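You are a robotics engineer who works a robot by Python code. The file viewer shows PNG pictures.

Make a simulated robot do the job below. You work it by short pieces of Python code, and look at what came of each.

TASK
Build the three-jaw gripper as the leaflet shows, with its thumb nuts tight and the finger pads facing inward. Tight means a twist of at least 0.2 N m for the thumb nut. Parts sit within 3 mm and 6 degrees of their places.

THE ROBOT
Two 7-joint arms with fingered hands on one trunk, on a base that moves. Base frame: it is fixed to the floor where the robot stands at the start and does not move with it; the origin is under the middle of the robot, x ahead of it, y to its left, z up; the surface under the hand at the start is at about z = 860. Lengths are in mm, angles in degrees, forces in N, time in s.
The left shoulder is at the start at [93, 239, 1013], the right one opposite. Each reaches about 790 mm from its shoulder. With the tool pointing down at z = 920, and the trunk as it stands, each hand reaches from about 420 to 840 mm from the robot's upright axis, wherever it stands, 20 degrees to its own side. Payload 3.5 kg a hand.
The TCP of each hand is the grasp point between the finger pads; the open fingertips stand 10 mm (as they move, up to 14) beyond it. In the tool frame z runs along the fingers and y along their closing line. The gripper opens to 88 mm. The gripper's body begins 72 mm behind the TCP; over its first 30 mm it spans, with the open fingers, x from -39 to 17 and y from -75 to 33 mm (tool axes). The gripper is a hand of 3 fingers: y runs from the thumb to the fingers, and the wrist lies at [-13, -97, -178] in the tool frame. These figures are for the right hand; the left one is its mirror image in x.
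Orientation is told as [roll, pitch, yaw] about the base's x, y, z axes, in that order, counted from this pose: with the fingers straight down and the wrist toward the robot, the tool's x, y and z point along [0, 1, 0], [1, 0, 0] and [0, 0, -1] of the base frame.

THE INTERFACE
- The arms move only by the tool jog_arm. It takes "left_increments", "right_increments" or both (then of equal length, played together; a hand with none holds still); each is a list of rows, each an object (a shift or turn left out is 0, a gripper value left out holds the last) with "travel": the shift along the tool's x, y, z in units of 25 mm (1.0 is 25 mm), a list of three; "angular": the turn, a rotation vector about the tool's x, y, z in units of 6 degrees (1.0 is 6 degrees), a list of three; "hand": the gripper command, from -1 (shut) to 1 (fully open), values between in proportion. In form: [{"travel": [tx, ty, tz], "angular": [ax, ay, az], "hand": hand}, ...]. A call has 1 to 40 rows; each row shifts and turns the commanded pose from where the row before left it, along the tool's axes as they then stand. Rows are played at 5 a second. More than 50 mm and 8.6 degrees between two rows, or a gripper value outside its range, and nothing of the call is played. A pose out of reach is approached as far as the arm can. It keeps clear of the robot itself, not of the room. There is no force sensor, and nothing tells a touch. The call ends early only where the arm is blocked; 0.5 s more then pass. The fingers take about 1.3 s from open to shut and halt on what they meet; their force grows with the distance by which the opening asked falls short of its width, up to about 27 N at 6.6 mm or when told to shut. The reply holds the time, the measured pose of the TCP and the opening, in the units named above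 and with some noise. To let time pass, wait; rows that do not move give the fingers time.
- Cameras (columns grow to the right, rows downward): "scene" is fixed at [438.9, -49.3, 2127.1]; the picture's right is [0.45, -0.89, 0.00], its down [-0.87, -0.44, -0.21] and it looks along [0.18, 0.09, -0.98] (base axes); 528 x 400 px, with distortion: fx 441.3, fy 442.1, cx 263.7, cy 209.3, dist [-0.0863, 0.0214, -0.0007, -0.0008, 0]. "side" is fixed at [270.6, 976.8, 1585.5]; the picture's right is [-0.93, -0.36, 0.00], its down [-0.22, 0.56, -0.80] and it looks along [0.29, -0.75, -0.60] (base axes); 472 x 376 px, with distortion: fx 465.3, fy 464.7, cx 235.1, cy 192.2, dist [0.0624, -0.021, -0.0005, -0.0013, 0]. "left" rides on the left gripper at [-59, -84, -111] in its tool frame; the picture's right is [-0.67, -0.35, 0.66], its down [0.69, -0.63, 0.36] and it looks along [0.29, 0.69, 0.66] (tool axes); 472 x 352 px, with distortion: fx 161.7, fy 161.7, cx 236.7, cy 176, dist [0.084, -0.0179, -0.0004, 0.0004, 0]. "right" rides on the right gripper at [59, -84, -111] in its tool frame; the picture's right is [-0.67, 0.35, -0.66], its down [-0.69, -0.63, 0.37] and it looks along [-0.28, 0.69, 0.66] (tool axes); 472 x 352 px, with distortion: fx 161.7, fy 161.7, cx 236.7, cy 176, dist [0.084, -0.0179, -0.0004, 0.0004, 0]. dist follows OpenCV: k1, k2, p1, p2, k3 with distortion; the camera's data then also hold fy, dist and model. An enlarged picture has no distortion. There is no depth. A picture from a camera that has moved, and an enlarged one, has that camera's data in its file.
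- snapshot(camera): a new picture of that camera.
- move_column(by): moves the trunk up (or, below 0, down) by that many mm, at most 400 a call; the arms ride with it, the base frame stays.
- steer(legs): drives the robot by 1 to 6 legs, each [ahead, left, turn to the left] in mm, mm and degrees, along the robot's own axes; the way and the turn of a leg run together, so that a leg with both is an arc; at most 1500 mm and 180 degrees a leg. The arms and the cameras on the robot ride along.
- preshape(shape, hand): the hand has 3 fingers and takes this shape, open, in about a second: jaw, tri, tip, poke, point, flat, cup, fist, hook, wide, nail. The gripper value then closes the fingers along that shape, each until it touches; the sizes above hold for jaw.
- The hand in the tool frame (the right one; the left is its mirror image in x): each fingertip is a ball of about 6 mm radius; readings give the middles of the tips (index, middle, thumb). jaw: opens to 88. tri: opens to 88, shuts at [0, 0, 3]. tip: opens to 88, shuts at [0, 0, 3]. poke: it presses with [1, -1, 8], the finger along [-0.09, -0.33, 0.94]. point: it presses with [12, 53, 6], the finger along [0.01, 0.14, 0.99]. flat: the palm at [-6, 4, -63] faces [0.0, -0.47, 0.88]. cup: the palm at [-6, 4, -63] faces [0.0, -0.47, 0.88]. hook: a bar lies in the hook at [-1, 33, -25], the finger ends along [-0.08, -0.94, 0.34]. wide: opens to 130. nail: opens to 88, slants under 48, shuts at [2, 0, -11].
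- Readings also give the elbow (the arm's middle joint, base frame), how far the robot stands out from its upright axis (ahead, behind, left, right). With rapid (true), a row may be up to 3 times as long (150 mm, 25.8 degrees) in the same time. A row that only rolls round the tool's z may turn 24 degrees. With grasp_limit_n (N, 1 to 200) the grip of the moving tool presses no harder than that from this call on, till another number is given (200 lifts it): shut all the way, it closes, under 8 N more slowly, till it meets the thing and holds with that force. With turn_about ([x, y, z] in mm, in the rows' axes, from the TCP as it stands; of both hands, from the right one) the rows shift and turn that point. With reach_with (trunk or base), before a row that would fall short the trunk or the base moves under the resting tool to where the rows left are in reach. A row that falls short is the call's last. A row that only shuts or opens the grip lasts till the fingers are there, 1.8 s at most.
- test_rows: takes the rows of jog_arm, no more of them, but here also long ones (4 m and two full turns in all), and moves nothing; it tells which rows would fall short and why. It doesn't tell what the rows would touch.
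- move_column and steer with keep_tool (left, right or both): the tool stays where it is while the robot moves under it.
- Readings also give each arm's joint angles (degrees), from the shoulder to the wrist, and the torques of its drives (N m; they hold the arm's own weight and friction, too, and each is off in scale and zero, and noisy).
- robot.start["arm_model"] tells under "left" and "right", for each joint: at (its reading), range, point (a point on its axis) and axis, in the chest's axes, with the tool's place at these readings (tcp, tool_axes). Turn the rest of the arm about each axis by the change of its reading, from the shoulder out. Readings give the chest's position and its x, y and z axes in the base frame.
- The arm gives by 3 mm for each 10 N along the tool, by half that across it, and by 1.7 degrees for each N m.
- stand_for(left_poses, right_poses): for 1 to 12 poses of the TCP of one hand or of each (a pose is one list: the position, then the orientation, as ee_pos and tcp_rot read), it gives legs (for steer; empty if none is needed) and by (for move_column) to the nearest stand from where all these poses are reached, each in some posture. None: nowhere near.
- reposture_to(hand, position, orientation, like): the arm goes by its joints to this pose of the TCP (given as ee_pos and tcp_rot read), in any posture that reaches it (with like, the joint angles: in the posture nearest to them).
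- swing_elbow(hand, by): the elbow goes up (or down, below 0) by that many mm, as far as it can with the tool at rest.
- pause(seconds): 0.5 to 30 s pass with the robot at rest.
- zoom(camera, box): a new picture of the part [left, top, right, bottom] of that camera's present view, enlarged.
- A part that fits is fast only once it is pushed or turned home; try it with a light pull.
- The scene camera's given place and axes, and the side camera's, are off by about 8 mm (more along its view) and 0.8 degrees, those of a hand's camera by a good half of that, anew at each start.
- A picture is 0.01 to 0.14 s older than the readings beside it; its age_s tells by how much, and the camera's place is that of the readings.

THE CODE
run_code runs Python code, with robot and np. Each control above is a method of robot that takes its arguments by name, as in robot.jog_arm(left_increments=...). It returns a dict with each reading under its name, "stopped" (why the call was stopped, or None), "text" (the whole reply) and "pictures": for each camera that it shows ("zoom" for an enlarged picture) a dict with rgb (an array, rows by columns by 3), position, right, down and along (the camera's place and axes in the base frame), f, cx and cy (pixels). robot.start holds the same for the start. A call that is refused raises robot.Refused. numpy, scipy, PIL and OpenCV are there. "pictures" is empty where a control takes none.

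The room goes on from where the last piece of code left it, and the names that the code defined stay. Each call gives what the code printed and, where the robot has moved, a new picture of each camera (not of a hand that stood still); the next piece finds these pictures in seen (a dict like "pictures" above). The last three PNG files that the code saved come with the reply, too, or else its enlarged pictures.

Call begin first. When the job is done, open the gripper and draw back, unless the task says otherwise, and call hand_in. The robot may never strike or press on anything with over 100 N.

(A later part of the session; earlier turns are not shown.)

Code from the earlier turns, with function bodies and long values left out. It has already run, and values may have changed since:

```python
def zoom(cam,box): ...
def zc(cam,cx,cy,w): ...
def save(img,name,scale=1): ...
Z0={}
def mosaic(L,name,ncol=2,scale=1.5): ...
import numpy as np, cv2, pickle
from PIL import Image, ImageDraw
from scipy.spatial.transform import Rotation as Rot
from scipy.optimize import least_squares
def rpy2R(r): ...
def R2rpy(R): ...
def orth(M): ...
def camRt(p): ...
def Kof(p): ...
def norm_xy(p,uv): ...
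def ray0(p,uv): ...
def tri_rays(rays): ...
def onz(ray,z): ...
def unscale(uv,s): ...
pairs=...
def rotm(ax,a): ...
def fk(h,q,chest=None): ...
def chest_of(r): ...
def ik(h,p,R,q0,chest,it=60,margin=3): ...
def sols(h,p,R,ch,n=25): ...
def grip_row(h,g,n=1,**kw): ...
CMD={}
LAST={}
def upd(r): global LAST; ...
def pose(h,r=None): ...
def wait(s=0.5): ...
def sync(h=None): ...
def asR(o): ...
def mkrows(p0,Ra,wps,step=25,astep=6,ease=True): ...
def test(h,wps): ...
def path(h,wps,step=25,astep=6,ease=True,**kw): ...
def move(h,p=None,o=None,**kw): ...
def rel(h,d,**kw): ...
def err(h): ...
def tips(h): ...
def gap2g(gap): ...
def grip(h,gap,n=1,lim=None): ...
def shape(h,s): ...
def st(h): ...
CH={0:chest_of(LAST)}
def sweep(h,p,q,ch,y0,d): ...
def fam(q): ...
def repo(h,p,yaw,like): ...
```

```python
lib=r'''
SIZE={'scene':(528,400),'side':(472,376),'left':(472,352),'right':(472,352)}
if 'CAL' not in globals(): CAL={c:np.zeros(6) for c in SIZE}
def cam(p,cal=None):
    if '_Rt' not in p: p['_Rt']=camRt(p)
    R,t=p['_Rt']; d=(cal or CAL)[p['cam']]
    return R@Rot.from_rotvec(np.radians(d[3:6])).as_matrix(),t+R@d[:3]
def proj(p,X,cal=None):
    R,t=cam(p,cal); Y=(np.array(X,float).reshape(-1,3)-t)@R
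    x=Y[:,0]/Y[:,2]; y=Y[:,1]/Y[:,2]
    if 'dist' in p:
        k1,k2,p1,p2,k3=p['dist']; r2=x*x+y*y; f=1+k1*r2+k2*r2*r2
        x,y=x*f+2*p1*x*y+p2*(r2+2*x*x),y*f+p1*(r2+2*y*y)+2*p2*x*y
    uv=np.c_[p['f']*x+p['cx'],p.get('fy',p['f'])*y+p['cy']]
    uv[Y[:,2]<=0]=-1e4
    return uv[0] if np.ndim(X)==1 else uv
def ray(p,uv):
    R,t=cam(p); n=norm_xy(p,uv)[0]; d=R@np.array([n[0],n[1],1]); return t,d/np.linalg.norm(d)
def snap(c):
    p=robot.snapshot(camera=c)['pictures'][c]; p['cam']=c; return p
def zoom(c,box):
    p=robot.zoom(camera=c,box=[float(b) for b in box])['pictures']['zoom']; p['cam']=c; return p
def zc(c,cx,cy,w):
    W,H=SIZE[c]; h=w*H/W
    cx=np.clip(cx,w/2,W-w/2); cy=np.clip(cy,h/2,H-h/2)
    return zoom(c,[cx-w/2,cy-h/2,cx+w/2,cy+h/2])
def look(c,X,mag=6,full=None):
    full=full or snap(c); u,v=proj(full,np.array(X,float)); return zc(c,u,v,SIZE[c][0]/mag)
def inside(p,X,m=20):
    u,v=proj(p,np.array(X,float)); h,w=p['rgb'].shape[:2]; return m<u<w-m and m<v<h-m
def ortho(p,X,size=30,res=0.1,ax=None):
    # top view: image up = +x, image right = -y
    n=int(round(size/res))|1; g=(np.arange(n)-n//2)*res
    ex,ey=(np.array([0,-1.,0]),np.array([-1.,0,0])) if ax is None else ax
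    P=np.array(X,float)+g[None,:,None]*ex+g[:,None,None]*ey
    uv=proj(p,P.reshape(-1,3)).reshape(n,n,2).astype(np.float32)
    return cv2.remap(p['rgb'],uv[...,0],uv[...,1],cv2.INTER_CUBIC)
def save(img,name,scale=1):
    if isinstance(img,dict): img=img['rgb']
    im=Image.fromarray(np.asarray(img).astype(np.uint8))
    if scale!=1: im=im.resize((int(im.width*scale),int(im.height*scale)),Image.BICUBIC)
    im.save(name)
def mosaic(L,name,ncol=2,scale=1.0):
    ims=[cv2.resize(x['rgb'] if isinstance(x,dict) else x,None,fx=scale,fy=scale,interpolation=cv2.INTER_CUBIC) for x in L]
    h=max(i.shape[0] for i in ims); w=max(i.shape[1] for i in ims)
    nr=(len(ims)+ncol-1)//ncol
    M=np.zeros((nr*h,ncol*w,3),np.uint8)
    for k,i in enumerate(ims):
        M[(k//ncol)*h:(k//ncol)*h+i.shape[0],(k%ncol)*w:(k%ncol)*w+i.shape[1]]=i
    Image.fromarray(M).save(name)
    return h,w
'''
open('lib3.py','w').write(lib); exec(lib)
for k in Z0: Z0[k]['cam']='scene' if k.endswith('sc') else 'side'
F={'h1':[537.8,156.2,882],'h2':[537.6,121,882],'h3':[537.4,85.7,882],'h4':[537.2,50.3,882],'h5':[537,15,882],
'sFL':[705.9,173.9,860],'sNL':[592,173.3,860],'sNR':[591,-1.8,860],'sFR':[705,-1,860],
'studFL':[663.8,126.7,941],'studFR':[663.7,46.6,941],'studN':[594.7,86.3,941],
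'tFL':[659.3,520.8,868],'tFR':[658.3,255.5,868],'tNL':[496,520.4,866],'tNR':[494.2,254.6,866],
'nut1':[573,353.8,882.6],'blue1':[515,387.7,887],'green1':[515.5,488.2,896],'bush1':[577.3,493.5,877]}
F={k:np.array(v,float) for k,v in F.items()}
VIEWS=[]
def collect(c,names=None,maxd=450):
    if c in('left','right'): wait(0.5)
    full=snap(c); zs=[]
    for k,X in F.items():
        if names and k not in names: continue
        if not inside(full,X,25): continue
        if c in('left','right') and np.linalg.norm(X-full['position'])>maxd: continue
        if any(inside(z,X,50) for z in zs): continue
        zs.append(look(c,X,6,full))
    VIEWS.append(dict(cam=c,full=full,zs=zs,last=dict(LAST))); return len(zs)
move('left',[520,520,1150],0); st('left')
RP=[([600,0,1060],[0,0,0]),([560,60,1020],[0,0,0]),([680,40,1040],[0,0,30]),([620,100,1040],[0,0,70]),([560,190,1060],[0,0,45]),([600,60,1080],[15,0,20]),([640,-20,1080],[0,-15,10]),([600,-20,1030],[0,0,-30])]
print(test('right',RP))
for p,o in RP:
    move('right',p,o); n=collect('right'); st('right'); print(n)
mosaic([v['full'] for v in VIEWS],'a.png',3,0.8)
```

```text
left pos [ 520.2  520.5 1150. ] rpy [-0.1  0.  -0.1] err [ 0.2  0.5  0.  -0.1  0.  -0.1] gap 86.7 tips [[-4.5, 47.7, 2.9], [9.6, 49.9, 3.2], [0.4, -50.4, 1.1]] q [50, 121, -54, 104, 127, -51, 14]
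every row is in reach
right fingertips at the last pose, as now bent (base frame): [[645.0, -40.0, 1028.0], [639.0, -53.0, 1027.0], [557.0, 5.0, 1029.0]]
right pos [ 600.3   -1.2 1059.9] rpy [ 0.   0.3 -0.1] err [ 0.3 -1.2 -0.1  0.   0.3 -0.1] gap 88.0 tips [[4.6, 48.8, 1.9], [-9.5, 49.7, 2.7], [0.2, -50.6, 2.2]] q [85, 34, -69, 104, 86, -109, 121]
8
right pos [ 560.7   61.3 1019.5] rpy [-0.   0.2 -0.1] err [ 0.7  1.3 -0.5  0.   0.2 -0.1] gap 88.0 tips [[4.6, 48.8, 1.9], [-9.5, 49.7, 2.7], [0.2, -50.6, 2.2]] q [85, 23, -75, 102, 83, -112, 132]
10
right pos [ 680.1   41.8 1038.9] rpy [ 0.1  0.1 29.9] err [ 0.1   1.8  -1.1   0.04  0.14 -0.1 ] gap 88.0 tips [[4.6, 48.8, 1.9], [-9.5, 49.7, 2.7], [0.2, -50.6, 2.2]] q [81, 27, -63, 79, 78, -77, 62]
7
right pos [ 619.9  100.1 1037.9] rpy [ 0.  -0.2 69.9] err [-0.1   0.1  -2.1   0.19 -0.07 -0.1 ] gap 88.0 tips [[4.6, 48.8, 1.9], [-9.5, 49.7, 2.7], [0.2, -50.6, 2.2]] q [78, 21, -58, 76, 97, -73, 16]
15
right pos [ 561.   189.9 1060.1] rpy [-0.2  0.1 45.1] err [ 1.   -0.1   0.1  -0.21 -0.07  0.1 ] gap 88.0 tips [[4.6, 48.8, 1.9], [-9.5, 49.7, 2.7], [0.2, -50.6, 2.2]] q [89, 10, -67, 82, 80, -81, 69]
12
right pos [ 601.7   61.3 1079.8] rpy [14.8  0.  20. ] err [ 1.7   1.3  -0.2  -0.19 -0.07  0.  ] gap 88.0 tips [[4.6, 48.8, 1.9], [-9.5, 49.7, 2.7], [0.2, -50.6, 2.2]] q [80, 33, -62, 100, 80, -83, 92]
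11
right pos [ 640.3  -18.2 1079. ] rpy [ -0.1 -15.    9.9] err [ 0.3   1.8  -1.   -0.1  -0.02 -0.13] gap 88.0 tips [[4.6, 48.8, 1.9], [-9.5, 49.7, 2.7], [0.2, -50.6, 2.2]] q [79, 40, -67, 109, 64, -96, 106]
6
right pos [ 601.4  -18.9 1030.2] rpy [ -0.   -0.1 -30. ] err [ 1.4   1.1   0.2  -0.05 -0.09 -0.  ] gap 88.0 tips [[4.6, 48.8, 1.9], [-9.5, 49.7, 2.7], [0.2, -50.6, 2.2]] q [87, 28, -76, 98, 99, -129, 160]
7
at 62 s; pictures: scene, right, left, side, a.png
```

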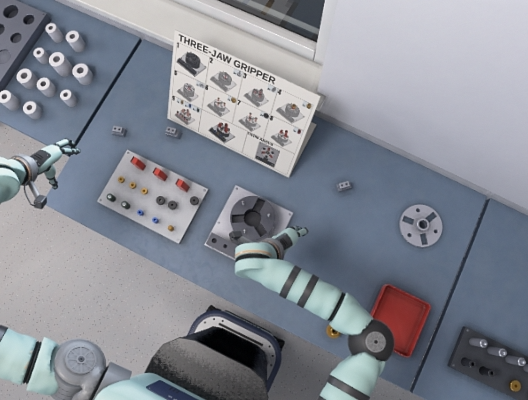

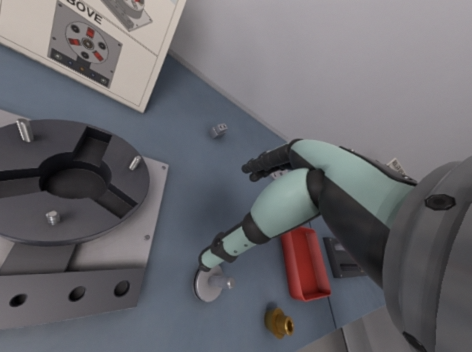

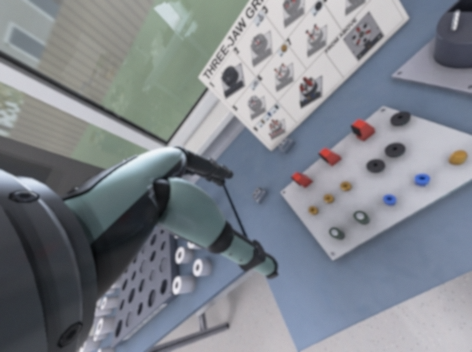

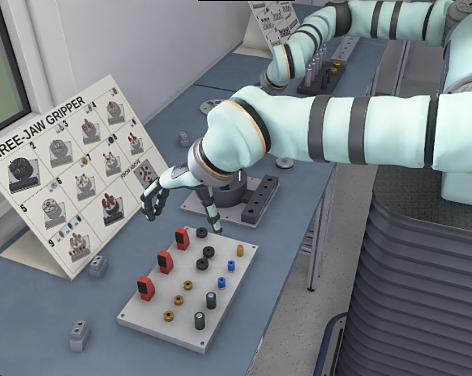

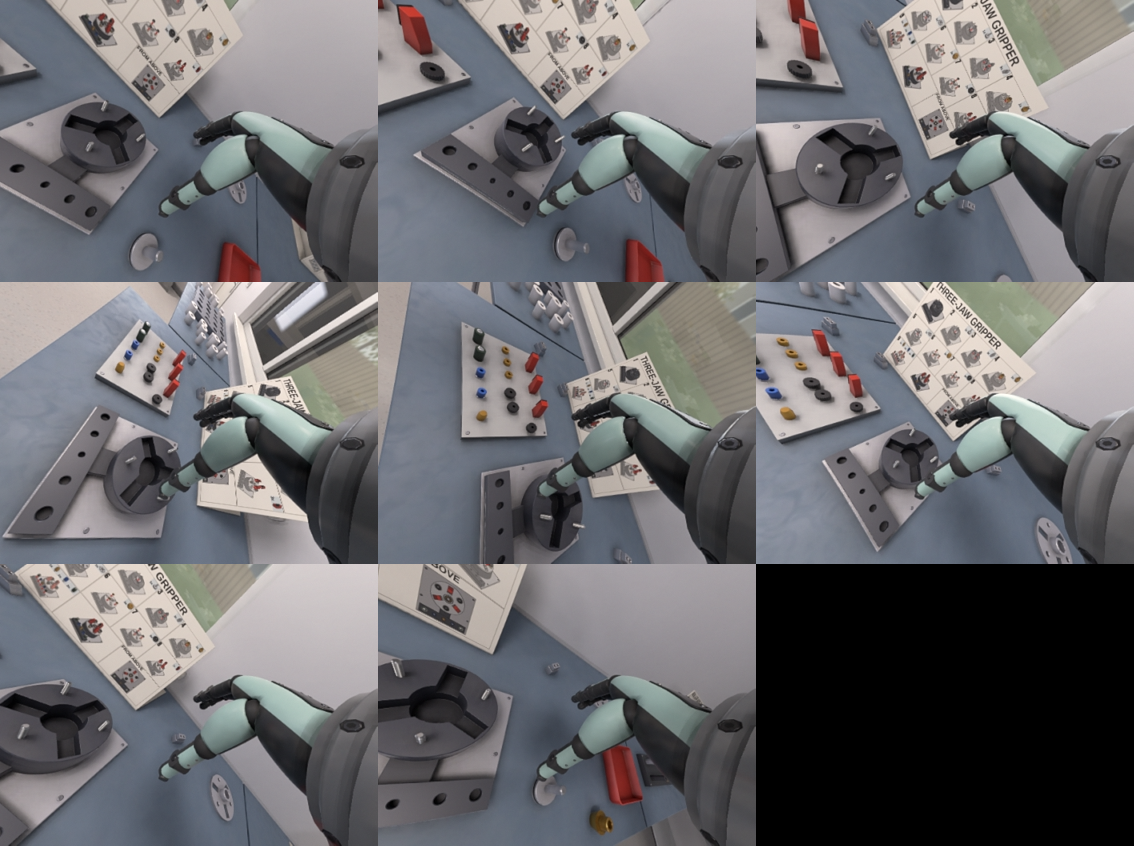

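```python
move('right',[560,-300,1100],0)
LP=[([560,480,1040],[0,0,0]),([640,420,1020],[0,0,20]),([560,330,1040],[0,0,-40]),([600,190,1060],[0,0,0]),([680,130,1040],[0,0,-30]),([620,70,1040],[0,0,-70]),([600,110,1080],[-15,0,-20]),([560,110,1020],[0,0,0]),([600,190,1030],[0,0,30])]
print(test('left',LP))
n0=len(VIEWS)
for p,o in LP:
    move('left',p,o); n=collect('left'); print(n,err('left'),np.round(LAST['left_joint angles']))
move('left',[480,560,1100],0); st('left')
path('left',[([400,560,1100],-20)])
wait(0.5)
print(collect('scene'),collect('side'))
mosaic([v['full'] for v in VIEWS[n0:n0+9]],'a.png',3,0.8)
```

```text
every row is in reach
left fingertips at the last pose, as now bent (base frame): [[644.0, 210.0, 1027.0], [639.0, 223.0, 1027.0], [556.0, 165.0, 1029.0]]
10 [ 0.3  0.1  0.  -0.1  0.  -0.1] [ 43. 105. -56. 106.  97. -40.  33.]
4 [ 2.3   0.4   0.4  -0.06 -0.13 -0.2 ] [ 54.  83. -56. 100.  77. -70.  80.]
10 [-0.7   1.4   2.3   0.12  0.29  0.1 ] [ 47.  93. -49. 112. 113. -51.   2.]
9 [ 0.2 -0.1  1.4  0.   0.  -0.1] [ 70.  66. -62. 119.  81. -92.  99.]
6 [-0.4   0.3  -0.7   0.01  0.22  0.1 ] [ 70.  52. -58.  94.  86. -72.  47.]
12 [ 1.1   0.   -0.8   0.28  0.1  -0.2 ] [ 69.  47. -54.  93. 108. -74.   5.]
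9 [ 1.2   0.5   1.1  -0.28  0.1  -0.3 ] [ 69.  62. -56. 113.  90. -71.  73.]
10 [ 0.1  0.1  0.6 -0.  -0.2 -0.1] [  74.   54.  -72.  124.   77. -102.  120.]
11 [-0.4   1.5   0.8   0.21  0.24 -0.  ] [  79.   58.  -74.  116.   89. -114.  142.]
left pos [ 480.3  560.5 1102.6] rpy [-0.2  0.   0.1] err [ 0.3  0.5  2.6 -0.2 -0.   0.1] gap 86.7 tips [[-4.5, 47.7, 2.9], [9.6, 49.9, 3.2], [0.4, -50.4, 1.1]] q [60, 124, -77, 104, 131, -40, -2]
8 9
at 96 s; pictures: scene, right, left, side, a.png
```

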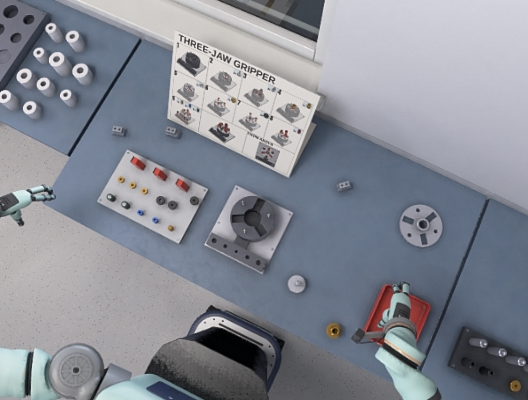

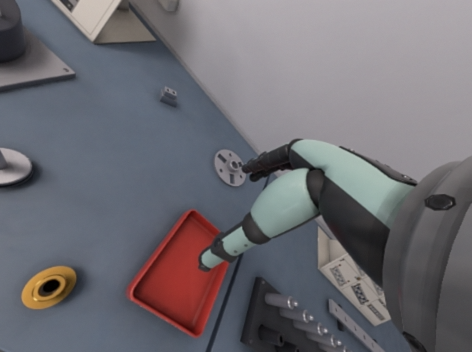

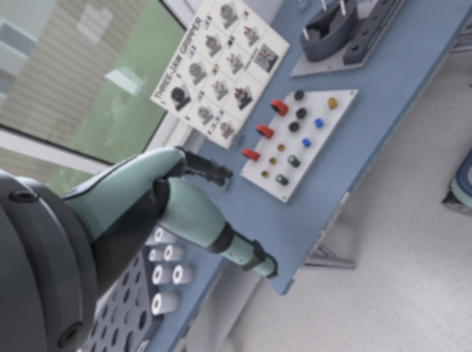

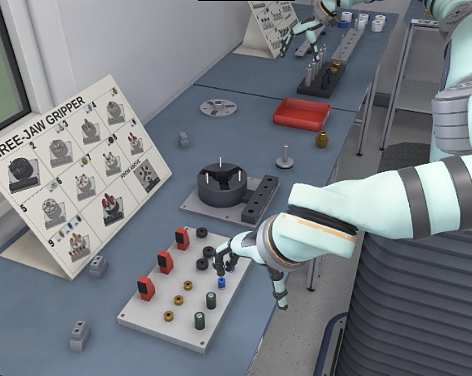

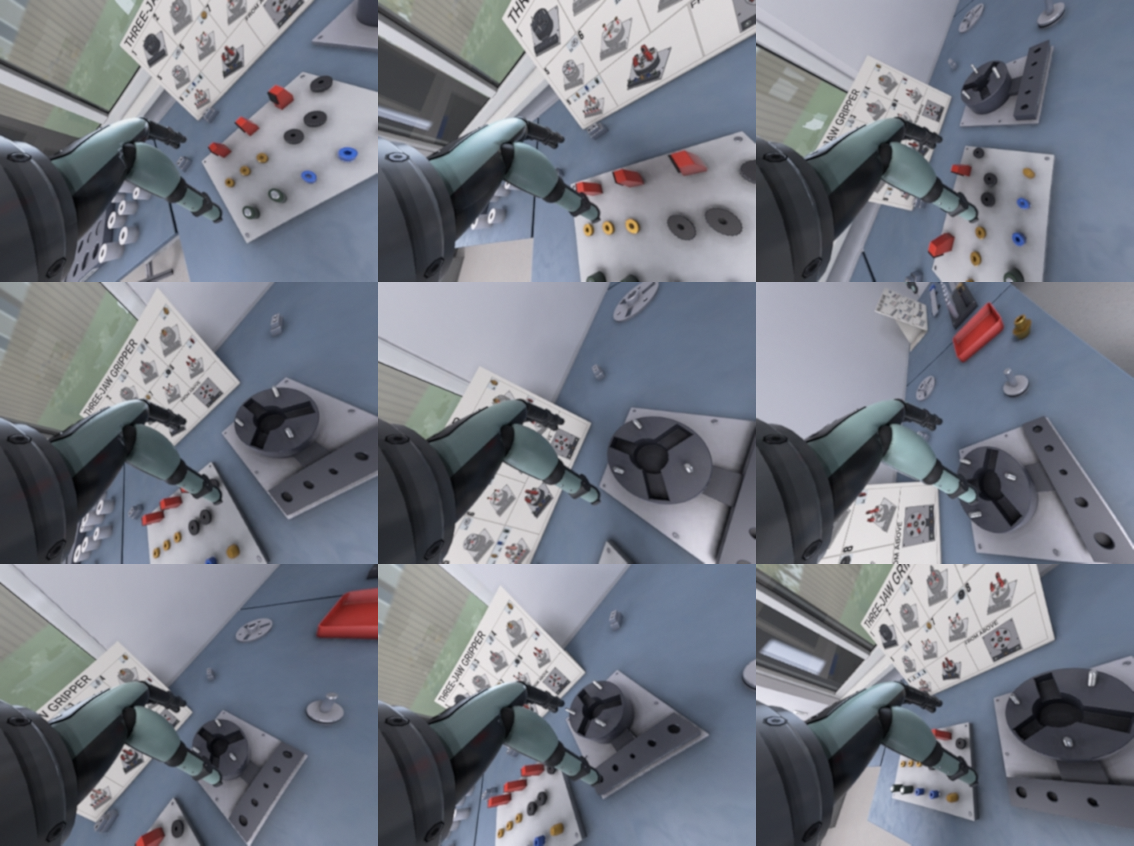

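```python
def best(v,X,m=20):
    b=None;bs=-1
    for z in v['zs']:
        u,w=proj(z,X); h_,w_=z['rgb'].shape[:2]; s=min(u,w,w_-u,h_-w)
        if s>bs: bs=s;b=z
    return b if bs>m else None
names=['h1','h3','h5','sFL','sNL','sNR','sFR','studN','tFR','tNR','nut1','blue1']
L=[]
for vi in [0,3,5,10,11,13,17,18]:
    for k in names:
        z=best(VIEWS[vi],F[k]); L.append(ortho(z,F[k],44,0.4) if z else np.zeros((111,111,3),np.uint8))
mosaic(L,'a.png',len(names),1)
```

```text
at 96 s; pictures: a.png
```

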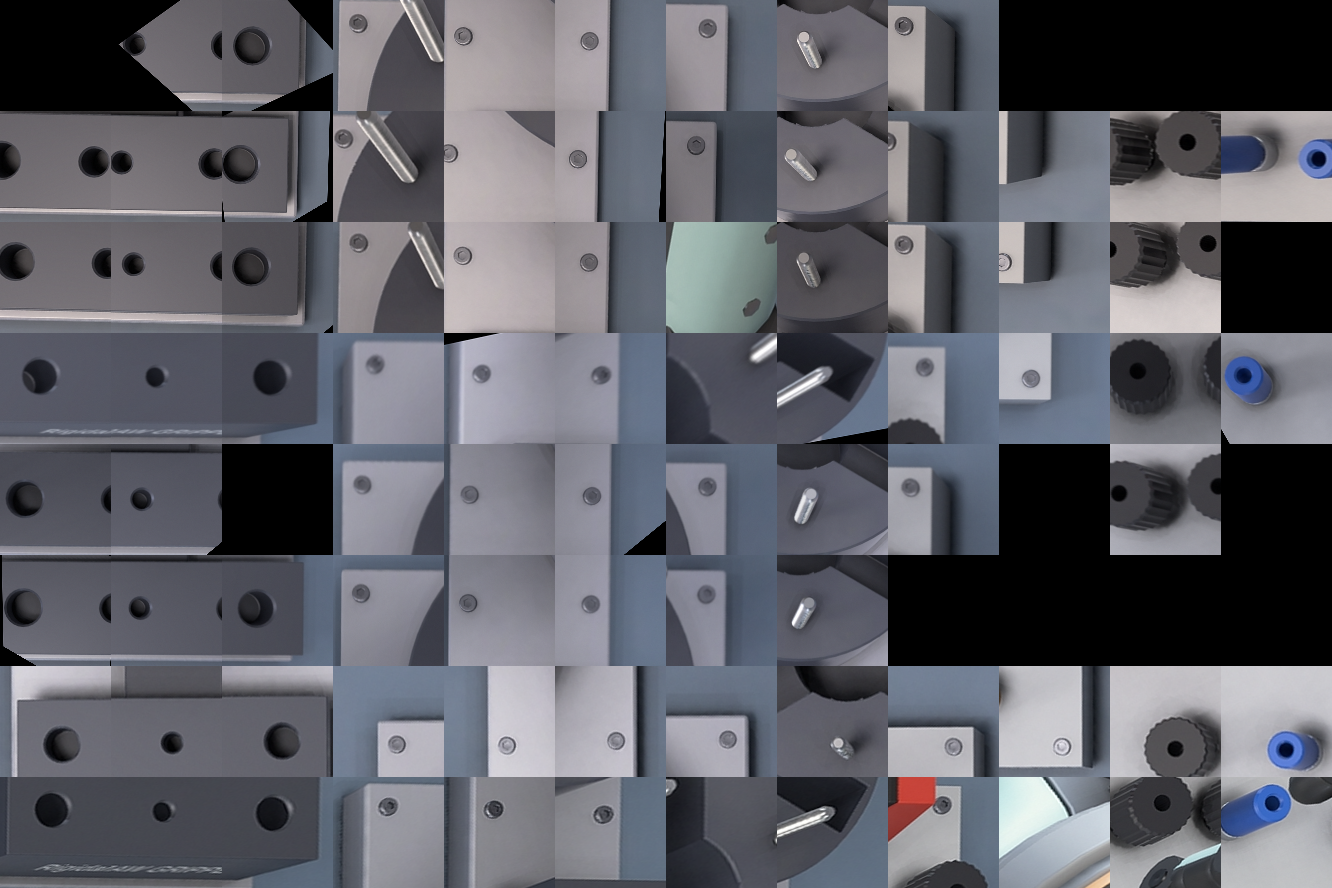

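```python
lib=r'''
from scipy import ndimage as ndi
def gray(im): return im.astype(np.float32).mean(2)
def ring_search(p,X,r,search=15,pol=1,res=0.25):
    size=2*(search+r+2); im=ortho(p,X,size,res); g=np.log(gray(im)+10); valid=ndi.binary_erosion(im.sum(2)>0,iterations=4)
    g=cv2.GaussianBlur(g,(0,0),1.2); gx=cv2.Sobel(g,cv2.CV_32F,1,0)/8*valid; gy=cv2.Sobel(g,cv2.CV_32F,0,1)/8*valid
    m=np.hypot(gx,gy)+0.012; gx=(gx/m).astype(np.float32); gy=(gy/m).astype(np.float32)
    k=int(r/res)+4; yy,xx=np.mgrid[-k:k+1,-k:k+1]; rr=np.hypot(xx,yy)+1e-6; w=np.exp(-0.5*((rr-r/res)/1.2)**2); w/=w.sum()
    s=cv2.filter2D(gx,-1,(w*xx/rr).astype(np.float32))+cv2.filter2D(gy,-1,(w*yy/rr).astype(np.float32))
    s=s*pol if pol else np.abs(s)
    n=s.shape[0]//2; yy,xx=np.mgrid[-n:n+1,-n:n+1]; s[np.hypot(xx,yy)*res>search]=-1
    j,i=np.unravel_index(s.argmax(),s.shape)
    return np.array(X,float)+[-(j-n)*res,-(i-n)*res,0],float(s.max())
def ring_fit(p,X,r,band=0.9,pol=1,fixr=False,ang=None,chan=None):
    X=np.array(X,float).copy(); a=np.radians(np.arange(0,360,4.) if ang is None else np.array(ang,float)); D=np.c_[np.cos(a),np.sin(a),0*a]
    img=gray(p['rgb']) if chan is None else p['rgb'].astype(np.float32)@np.array(chan,np.float32)
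    img=cv2.GaussianBlur(img,(0,0),0.7)
    for it in range(3):
        rs=np.arange(r-band,r+band+1e-6,0.04); P=X+D[:,None,:]*rs[None,:,None]
        uv=proj(p,P.reshape(-1,3)).reshape(len(a),len(rs),2).astype(np.float32)
        V=cv2.remap(img,uv[...,0],uv[...,1],cv2.INTER_CUBIC); G=ndi.gaussian_filter1d(V,3,axis=1,order=1,mode='nearest')
        G=G*pol if pol else np.abs(G)
        j=G.argmax(1); w=G.max(1); ok=(j>1)&(j<len(rs)-2)&(w>0.25*np.median(w))
        if ok.sum()<8: return X,r,9.,0.
        E=X[:2]+D[ok,:2]*rs[j[ok],None]
        f=lambda c:np.linalg.norm(E-c[:2],axis=1)-(r if fixr else c[2])
        s=least_squares(f,[X[0],X[1],r],loss='cauchy',f_scale=0.15); X[:2]=s.x[:2]
        if not fixr: r=s.x[2]
    e=np.abs(f(s.x)); return X,float(r),float(np.median(e)),float((e<0.3).sum()/len(a))
'''
open('lib4.py','w').write(lib); exec(lib)
RAD={'h1':6.8,'h5':6.8,'h2':5.3,'h4':5.3,'h3':4.1,'nut1':3.1,'blue1':2.9,'bush1':3.6}
for k in F:
    if k[0] in 'st' and not k.startswith('stud'): RAD[k]=3.6
def detect(search):
    OBS=[]
    for vi,v in enumerate(VIEWS):
        for k,r in RAD.items():
            z=best(v,F[k],10)
            if z is None: continue
            X,s=ring_search(z,F[k],r,search if k not in('nut1','bush1') else min(search,12))
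            if s<0.35: continue
            X,rr,e,fr=ring_fit(z,X,r)
            if fr<0.55 or not inside(z,X,15): continue
            OBS.append((vi,k,z,proj(z,X),rr,s,fr))
    return OBS
OBS=detect(22); print(len(OBS))
for k in RAD: print(k,len([o for o in OBS if o[1]==k]),np.round(np.median([o[4] for o in OBS if o[1]==k]),2),end='; ')
def BA(OBS,fs=0.5,perview=False):
    ks=list(RAD); cs=list(SIZE); nv=len(VIEWS)
    x0=np.r_[np.concatenate([CAL[c] for c in cs]),np.concatenate([F[k] for k in ks])]
    def res(x,split=False):
        cal={c:x[6*i:6*i+6] for i,c in enumerate(cs)}; P=x[24:].reshape(-1,3); out=[]
        for vi,k,z,uv,*_ in OBS:
            X=P[ks.index(k)]; d=(X-z['position'])@z['along']
            out.append((proj(z,X,cal)-uv)*d/z['f'])
        out=np.array(out)
        if split: return out
        pri=np.concatenate([cal[c]/np.array([8,8,10,.8,.8,.8])*0.3 for c in cs])
        return np.r_[out.ravel(),pri]
    s=least_squares(res,x0,loss='soft_l1',f_scale=3); s=least_squares(res,s.x,loss='cauchy',f_scale=fs)
    for i,c in enumerate(cs): CAL[c]=s.x[6*i:6*i+6].copy()
    for i,k in enumerate(ks): F[k]=s.x[24+3*i:27+3*i].copy()
    return res(s.x,True)
E=BA(OBS); print(); print(CAL); print(np.percentile(np.linalg.norm(E,axis=1),[25,50,75,90]))
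OBS=detect(4); print(len(OBS)); E=BA(OBS); print(CAL); print(np.percentile(np.linalg.norm(E,axis=1),[25,50,75,90]))
for k in RAD: print(k,F[k])
for vi,v in enumerate(VIEWS):
    e=np.array([E[i] for i,o in enumerate(OBS) if o[0]==vi]); print(vi,v['cam'],len(e),np.median(e,0) if len(e) else None,e.std(0) if len(e) else None)
```

```text
154
h1 11 7.02; h5 11 6.98; h2 12 5.7; h4 12 5.63; h3 13 4.28; nut1 7 3.31; blue1 6 3.01; bush1 1 4.23; sFL 16 3.77; sNL 14 3.7; sNR 15 3.68; sFR 13 3.74; tFL 4 3.65; tFR 12 3.72; tNL 3 3.67; tNR 4 3.57; 
{'scene': array([ 1.  ,  4.06, -2.7 ,  0.78, -0.35,  1.27]), 'side': array([ 5.74,  3.9 , -3.06,  0.31, -0.02,  0.28]), 'left': array([-0.54, -1.37, -2.25,  0.4 , -0.03,  0.39]), 'right': array([-2.87,  2.59, -0.96, -0.05, -0.09, -0.  ])}
[0.18 0.71 1.6  2.2 ]
153
{'scene': array([ 0.45,  0.43, -4.2 ,  0.63, -0.32,  1.27]), 'side': array([ 4.07,  0.97, -3.23,  0.23,  0.07,  0.15]), 'left': array([-2.37, -2.18, -2.91,  0.34,  0.14,  0.34]), 'right': array([-1.22,  2.23, -1.7 , -0.03, -0.22,  0.02])}
[0.2  0.47 1.43 1.8 ]
h1 [538.15 166.82 895.15]
h5 [535.82  27.21 895.43]
h2 [537.47 131.9  895.31]
h4 [536.37  62.05 895.34]
h3 [536.8   97.18 895.61]
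nut1 [575.52 362.18 897.02]
blue1 [518.08 397.16 901.84]
bush1 [-61497.9  -23486.97 122136.03]
sFL [706.23 181.12 872.84]
sNL [592.4  182.98 872.63]
sNR [589.4    9.   872.47]
sFR [702.73   7.34 873.3 ]
tFL [664.02 526.77 881.64]
tFR [659.64 262.73 881.  ]
tNL [500.54 529.42 880.58]
tNR [491.25 258.41 863.65]
0 right 9 [0.32 0.17] [0.1  0.21]
1 right 10 [-0.19 -1.84] [0.18 0.25]
2 right 5 [1.77 0.18] [0.16 0.06]
3 right 12 [-0.12  0.13] [0.2  0.12]
4 right 9 [ 0.06 -0.03] [0.17 0.24]
5 right 9 [-0.77 -0.01] [0.24 0.17]
6 right 3 [ 0.94 -1.19] [0.14 0.06]
7 right 5 [ 0.93 -0.22] [0.23 0.24]
8 left 6 [ 0.09 -0.09] [0.07 0.2 ]
9 left 1 [ 0.15 -0.52] [0. 0.]
10 left 11 [-0.07 -0.09] [0.08 0.1 ]
11 left 9 [-0.31  0.72] [0.46 0.45]
12 left 4 [0.81 0.35] [0.27 0.21]
13 left 9 [ 0.79 -0.15] [0.32 0.2 ]
14 left 9 [-0.35  1.45] [0.16 0.37]
15 left 7 [-1.68 -0.05] [0.66 0.54]
16 left 9 [ 0.73 -1.46] [0.76 0.7 ]
17 scene 14 [-0.03 -0.02] [0.15 0.16]
18 side 12 [ 0.01 -0.  ] [0.06 0.12]
at 96 s; pictures: none, as the robot has not moved
```

```python
lib=r'''
def cam(p,cal=None):
    if '_Rt' not in p: p['_Rt']=camRt(p)
    R,t=p['_Rt']; d=(cal or CAL)[p['cam']]
    R,t=R@Rot.from_rotvec(np.radians(d[3:6])).as_matrix(),t+R@d[:3]
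    v=p.get('view')
    if v is not None:
        Q=Rot.from_rotvec(np.radians(v['d'][3:])).as_matrix(); R,t=Q@R,Q@(t-v['tcp'])+v['tcp']+v['d'][:3]
    return R,t
'''
open('lib5.py','w').write(lib); exec(lib)
for v in VIEWS:
    if v['cam'] in('left','right'):
        v['vw']={'d':np.zeros(6),'tcp':np.array(v['last'][v['cam']+'_ee_pos'],float)}
        for z in v['zs']+[v['full']]: z['view']=v['vw']
F['bush1']=np.array([581,501,892.]); F['tNR']=np.array([496.2,265.4,880.5])
RAD.update({'h1':7,'h5':7,'h2':5.65,'h4':5.65,'h3':4.3,'nut1':3.3,'blue1':3.0,'bush1':3.8})
def BA2(OBS,sp=1.2,sr=0.2):
    ks=[k for k in RAD if len([o for o in OBS if o[1]==k])>=3]; OBS=[o for o in OBS if o[1] in ks]; cs=list(SIZE); hv=[v for v in VIEWS if 'vw' in v]; nk=len(ks)
    x0=np.r_[np.concatenate([CAL[c] for c in cs]),np.concatenate([F[k] for k in ks]),np.concatenate([v['vw']['d'] for v in hv])]
    grp={}
    for i,(vi,k,z,uv,*_) in enumerate(OBS): grp.setdefault(vi,[]).append((i,ks.index(k),norm_xy(z,uv)[0]))
    def res(x,split=False):
        cal={c:x[6*i:6*i+6] for i,c in enumerate(cs)}; P=x[24:24+3*nk].reshape(-1,3); D=x[24+3*nk:].reshape(-1,6); out=np.zeros((len(OBS),2))
        for v,d in zip(hv,D): v['vw']['d']=d.copy()
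        for vi,g in grp.items():
            R,t=cam(VIEWS[vi]['zs'][0],cal); Y=(P[[a[1] for a in g]]-t)@R
            out[[a[0] for a in g]]=Y[:,:2]-np.array([a[2] for a in g])*Y[:,2:]
        if split: return out
        o=out.ravel()/0.15; o=np.sign(o)*np.sqrt(2*4*np.log1p(o*o/8))
        return np.r_[o,np.concatenate([cal[c]/np.array([8,8,10,.8,.8,.8]) for c in cs]),(D/np.array([sp,sp,sp,sr,sr,sr])).ravel()]
    s=least_squares(res,x0,x_scale='jac',max_nfev=60)
    for i,c in enumerate(cs): CAL[c]=s.x[6*i:6*i+6].copy()
    for i,k in enumerate(ks): F[k]=s.x[24+3*i:27+3*i].copy()
    return res(s.x,True),OBS
for it in range(2):
    OBS=detect(4); E,OBS=BA2(OBS); print(len(OBS),CAL); print(np.percentile(np.linalg.norm(E,axis=1),[25,50,75,90,100]))
for k in RAD: print(k,F[k],len([o for o in OBS if o[1]==k]))
for vi,v in enumerate(VIEWS):
    if 'vw' in v: print(vi,v['cam'],v['vw']['d'],v['vw']['tcp'])
```

```text
167 {'scene': array([-5.07, -6.94, -4.23,  0.29, -0.06,  1.17]), 'side': array([ 4.07,  3.07, -1.75,  0.31,  0.09, -0.02]), 'left': array([-1.67, -1.12, -1.05,  0.33,  0.3 ,  0.14]), 'right': array([-0.87,  1.45, -0.99, -0.16, -0.36, -0.13])}
[0.04 0.07 0.12 0.19 0.49]
169 {'scene': array([-5.62, -7.32, -4.37,  0.27, -0.04,  1.16]), 'side': array([ 4.03,  2.74, -1.78,  0.29,  0.09, -0.04]), 'left': array([-1.63, -1.06, -1.01,  0.33,  0.3 ,  0.13]), 'right': array([-0.8 ,  1.39, -0.92, -0.17, -0.38, -0.14])}
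[0.04 0.07 0.13 0.21 0.48]
h1 [537.7  166.67 894.61] 11
h5 [535.66  26.84 894.88] 11
h2 [537.27 131.8  894.84] 13
h4 [536.18  61.84 894.88] 13
h3 [536.68  96.87 894.93] 14
nut1 [575.11 361.74 895.24] 10
blue1 [517.48 396.61 900.5 ] 7
bush1 [580.72 500.43 888.97] 3
sFL [705.78 180.78 871.62] 16
sNL [591.97 182.58 871.69] 14
sNR [589.26   8.73 871.83] 15
sFR [703.08   7.   871.92] 14
tFL [663.32 525.92 879.11] 4
tFR [659.11 262.37 879.64] 13
tNL [499.6  528.49 879.11] 5
tNR [495.41 265.09 879.62] 6
0 right [-0.32 -0.25  0.45 -0.08  0.01 -0.05] [ 600.3   -1.2 1059.9]
1 right [ 0.36  1.14  0.42  0.03 -0.11  0.04] [ 560.7   61.3 1019.5]
2 right [ 0.64 -1.05  0.14  0.03 -0.07  0.02] [ 680.1   41.8 1038.9]
3 right [-0.38 -0.34 -0.4  -0.05  0.08 -0.05] [ 619.9  100.1 1037.9]
4 right [-0.5  -0.14 -0.36  0.    0.03  0.04] [ 561.   189.9 1060.1]
5 right [-0.79  0.42 -0.83 -0.03  0.01  0.02] [ 601.7   61.3 1079.8]
6 right [ 0.51  0.12  0.6   0.03 -0.06  0.05] [ 640.3  -18.2 1079. ]
7 right [ 0.33 -0.93  0.25  0.05  0.14 -0.06] [ 601.4  -18.9 1030.2]
8 left [-0.46 -0.33  0.   -0.05  0.05 -0.04] [ 560.3  480.1 1040. ]
9 left [-0.02 -0.54 -0.14 -0.03 -0.02  0.01] [ 642.3  420.4 1020.4]
10 left [-0.3  -0.33  1.18 -0.    0.01 -0.02] [ 559.3  331.4 1042.3]
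11 left [-0.26  0.43 -0.62  0.08 -0.04 -0.02] [ 600.2  189.9 1061.4]
12 left [-0.29 -0.02 -0.08 -0.01  0.09  0.04] [ 679.6  130.3 1039.3]
13 left [-0.5  -0.38  0.52  0.05  0.05 -0.02] [ 621.1   70.  1039.2]
14 left [0.17 1.51 0.04 0.13 0.05 0.01] [ 601.2  110.5 1081.1]
15 left [ 1.11  1.21 -0.39 -0.01 -0.1   0.05] [ 560.1  110.1 1020.6]
16 left [ 0.74 -0.74 -0.83  0.07 -0.12 -0.06] [ 599.6  191.5 1030.8]
at 96 s; pictures: none, as the robot has not moved
```

```python
def T(*obs): return tri_rays([ray(Z0[n],unscale(uv,s)) for n,uv,s in obs])
for k,v in pairs.items(): print(k,*T(*[(n,uv,2.5) for n,uv in v]))
print('piston',*T(('pc_sc',(241,101),1.5),('pc_sd',(202,257),1.5)))
print('cone',*T(('pc_sc',(574,530),1.5),('pc_sd',(531,143),1.5)))
print('cover',*T(('cov_sc',(1212-792,291),1.5),('cov_sd',(1179-708,124),1.5)))
print('cover hole',*T(('cov_sc',(1163-792,168),1.5),('cov_sd',(1061-708,178),1.5)))
print('j1',*T(('j12_sc',(130,876-598),1.5),('j1_sd',(323,803-564),1.5)),*T(('j12_sc',(170,883-598),1.5),('j1_sd',(350,745-564),1.5)))
print('j1 bottom corner',*T(('j12_sc',(224,955-598),1.5),('j1_sd',(451,820-564),1.5)),'top',*T(('j12_sc',(205,927-598),1.5),('j1_sd',(433,757-564),1.5)),*T(('j12_sc',(102,913-598),1.5),('j1_sd',(368,909-564),1.5)))
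print('j2',*T(('j12_sc',(611,886-598),1.5),('j2_sd',(1034-708,817-564),1.5)),*T(('j12_sc',(650,896-598),1.5),('j2_sd',(1060-708,774-564),1.5)))
print('j3',*T(('j3_sc',(1168-792,892-598),1.5),('cov_sd',(870-708,418),1.5)),*T(('j3_sc',(1210-792,880-598),1.5),('cov_sd',(858-708,398),1.5)))
pickle.dump((CAL,F,RAD),open('cal.pkl','wb'))
Xb=np.array([641,96,924.])
mosaic([ortho(Z0['body_sc'],Xb,130,0.2),ortho(Z0['body_sd'],Xb,130,0.2)],'a.png',2)
```

```text
stud_FL [663.38 134.48 952.63] [0.29, 0.29]
stud_FR [662.33  55.06 951.82] [0.3, 0.3]
stud_N [593.97  95.92 952.57] [0.02, 0.02]
h1 [537.94 166.79 895.29] [0.24, 0.24]
h3 [536.83  96.93 895.91] [0.01, 0.01]
h5 [535.75  26.87 895.68] [0.0, 0.0]
scr_FL [705.78 180.86 872.28] [0.12, 0.12]
scr_NL [592.11 182.69 872.28] [0.2, 0.2]
scr_NR [589.22   9.23 872.52] [0.15, 0.15]
slotF_R [697.7   82.78 922.67] [0.19, 0.19]
tr_FL [663.3  525.99 879.58] [0.01, 0.01]
tr_FR [659.2  262.75 880.25] [0.08, 0.08]
tr_NL [499.87 528.61 879.59] [0.09, 0.09]
tr_NR [495.49 265.41 880.19] [0.15, 0.15]
nut1 [575.12 362.01 895.37] [0.05, 0.05]
bush1 [580.85 500.37 889.54] [0.05, 0.05]
green1 [519.   496.37 909.59] [0.09, 0.09]
blue1 [517.55 396.81 900.8 ] [0.02, 0.02]
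brass [516.19 296.92 903.59] [0.05, 0.05]
piston [529.51 -95.32 930.89] [0.12, 0.12]
cone [ 457.81 -241.11  908.79] [0.02, 0.02]
cover [ 840.42 -355.98  887.18] [0.09, 0.09]
cover hole [ 878.35 -330.2   869.79] [0.03, 0.03]
j1 [710.71 592.7  896.63] [0.26, 0.26] [714.31 579.08 896.57] [0.19, 0.19]
j1 bottom corner [706.87 566.66 860.81] [0.09, 0.09] top [707.64 567.06 881.78] [0.93, 0.93] [697.48 602.11 881.58] [0.28, 0.28]
j2 [777.9  442.5  896.73] [0.0, 0.0] [780.32 428.68 896.93] [0.06, 0.06]
j3 [841.58 -95.55 897.73] [0.0, 0.0] [ 851.24 -106.26  897.66] [0.03, 0.03]
at 96 s; pictures: a.png
```

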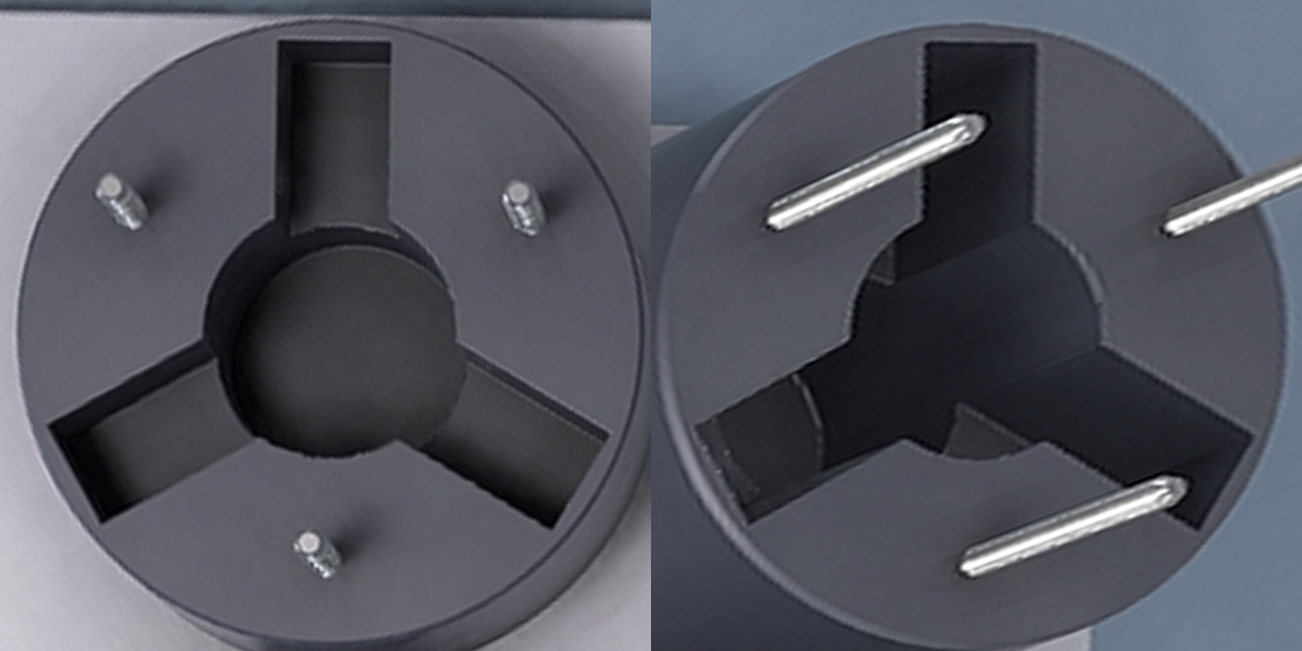

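```python
lib=r'''
def circ(c,r,n=72,ax=None,ang=None):
    a=np.radians(np.linspace(0,360,n+1) if ang is None else np.array(ang,float))
    if ax is None: e1,e2=np.array([1.,0,0]),np.array([0,1.,0])
    else:
        ax=np.array(ax,float)/np.linalg.norm(ax); e1=np.array([1.,0,0])-ax*ax[0]; e1/=np.linalg.norm(e1); e2=np.cross(ax,e1)
    return np.array(c,float)+r*(np.outer(np.cos(a),e1)+np.outer(np.sin(a),e2))
def overlay(p,curves,scale=2,crop=None,cols=None,gamma=1.0):
    im=p['rgb']
    if gamma!=1: im=(255*(im/255.)**gamma).astype(np.uint8)
    im=cv2.resize(im,None,fx=scale,fy=scale,interpolation=cv2.INTER_CUBIC).copy()
    C=[(255,0,0),(0,255,0),(255,255,0),(0,255,255),(255,0,255)]
    for i,c in enumerate(curves):
        col=C[(cols[i] if cols else i)%5]; c=np.array(c,float)
        uv=(proj(p,c.reshape(-1,3))+0.5)*scale-0.5
        if len(uv)==1: cv2.drawMarker(im,tuple(int(round(x)) for x in uv[0]),col,cv2.MARKER_CROSS,9,1)
        else: cv2.polylines(im,[np.round(uv*16).astype(np.int32)],False,col,1,cv2.LINE_AA,4)
    if crop is not None:
        X,half=crop; u,v=((proj(p,np.array(X,float))+0.5)*scale).astype(int); im=np.pad(im,((half,half),(half,half),(0,0)))
        u=np.clip(u,0,im.shape[1]-2*half); v=np.clip(v,0,im.shape[0]-2*half); im=im[v:v+2*half,u:u+2*half]
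    return im
def az(a): return np.array([np.cos(np.radians(a)),np.sin(np.radians(a)),0.])
EZ=np.array([0,0,1.])
'''
open('lib6.py','w').write(lib); exec(lib)
B=np.array([639.9,95.2,922.3]); YAW=-0.89
bs=look('scene',B); bd=look('side',B)
angs=[a for a in range(0,360,3) if 30<a%120<90]
for z in [922.0,922.5,923]:
    print(z,ring_fit(bs,[B[0],B[1],z],25,1.0,1,ang=angs),ring_fit(bd,[B[0],B[1],z],25,1.0,1,ang=angs))
for vi in [0,2,7,12,15]:
    z=best(VIEWS[vi],B,0)
    if z: print(vi,ring_fit(z,B,25,1,1,ang=angs))
ps=look('scene',[529.5,-95.3,890]); pd=look('side',[529.5,-95.3,895]); cs=look('scene',[457.8,-241,890]); cd=look('side',[457.8,-241,885])
P0=np.array([529.5,-95.3,0]); C0=np.array([457.8,-241.1,0])
cur=[circ(P0+861.5*EZ,24.5),circ(P0+877*EZ,24.5),circ(P0+931*EZ,7),circ(P0+877*EZ,7)]
cur2=[circ(C0+861.5*EZ,13),circ(C0+885*EZ,21),circ(C0+909*EZ,12),circ(C0+909*EZ,7.5)]
cur3=[circ(B,25),circ(B-42*EZ,25)]
mosaic([overlay(ps,cur,2.5,(P0+890*EZ,250)),overlay(pd,cur,2.5,(P0+895*EZ,250)),overlay(bs,cur3,2.5,(B,250),gamma=.6),overlay(cs,cur2,2.5,(C0+890*EZ,250)),overlay(cd,cur2,2.5,(C0+885*EZ,250)),overlay(bd,cur3,2.5,(B,250),gamma=.6)],'a.png',3)
shape('right','tri')
for g in [30,22,18,14,10,6,0,30]:
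    grip('right',g); a=LAST['right_fingertips']; wait(0.5); print(g,LAST['right_finger_gap'],a,LAST['right_fingertips'])
```

```text
922.0 (array([639.87,  95.29, 922.  ]), 25.34325533561544, 0.041083406764386154, 0.9649122807017544) (array([640.17,  93.52, 922.  ]), 25.178073357594016, 0.07172843048517663, 0.9473684210526315)
922.5 (array([639.79,  95.23, 922.5 ]), 25.330253689745916, 0.041102532115822044, 0.9649122807017544) (array([639.9 ,  94.17, 922.5 ]), 25.15155409754386, 0.07935981815428761, 0.9824561403508771)
923 (array([639.71,  95.18, 923.  ]), 25.320456725766984, 0.041808823897863334, 0.9649122807017544) (array([639.6 ,  94.84, 923.  ]), 25.13358794532905, 0.07790336831413924, 0.9649122807017544)
0 (array([640.09,  94.95, 922.3 ]), 25.34194439972666, 0.03999618800543736, 0.631578947368421)
2 (array([639.68,  95.61, 922.3 ]), 25.84238399409595, 0.011876934000021322, 0.3333333333333333)
12 (array([639.8 ,  94.94, 922.3 ]), 25.390110113296043, 0.029352182784036174, 0.40350877192982454)
15 (array([640.21,  95.2 , 922.3 ]), 25.294874307317862, 0.04586105422375297, 0.9824561403508771)
30 30.2 [[6.6, 19.9, 2.8], [-7.5, 21.0, 3.3], [0.2, -22.1, 3.2]] [[7.1, 22.0, 2.8], [-7.4, 20.4, 3.0], [0.2, -22.1, 3.2]]
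22 22.2 [[7.1, 16.5, 2.5], [-6.3, 16.4, 2.9], [0.3, -15.5, 2.5]] [[8.2, 17.0, 3.3], [-6.4, 16.3, 3.3], [0.0, -16.7, 1.6]]
18 19.1 [[7.3, 14.7, 4.1], [-7.6, 15.6, 3.9], [-0.4, -15.5, 2.5]] [[6.3, 13.6, 2.0], [-6.4, 15.2, 3.0], [-0.4, -15.5, 2.5]]
14 15.1 [[6.6, 11.8, 3.0], [-7.4, 11.6, 3.1], [-0.3, -10.7, 1.9]] [[8.1, 12.1, 3.1], [-6.8, 12.2, 2.9], [0.6, -13.9, 1.7]]
10 10.8 [[7.4, 8.2, 2.1], [-7.0, 7.3, 2.2], [0.9, -5.5, -0.8]] [[7.5, 10.4, 3.1], [-6.6, 11.1, 2.8], [0.9, -10.8, 1.5]]
6 4.5 [[6.7, 7.9, 3.1], [-8.0, 8.3, 2.1], [0.6, -5.3, 1.9]] [[7.0, 8.6, 4.0], [-8.2, 9.4, 2.7], [1.2, -8.3, 3.2]]
0 0.0 [[8.1, -0.3, 2.0], [-8.7, -3.9, 0.4], [-0.1, 6.1, -1.2]] [[6.4, -1.6, 0.8], [-8.1, -7.0, -2.4], [1.5, 9.7, -3.0]]
30 30.5 [[6.7, 21.5, 3.1], [-7.1, 20.5, 4.3], [0.1, -21.0, 1.9]] [[6.7, 21.5, 3.1], [-7.1, 20.5, 4.3], [0.1, -21.0, 1.9]]
at 110 s; pictures: scene, right, side, a.png
```

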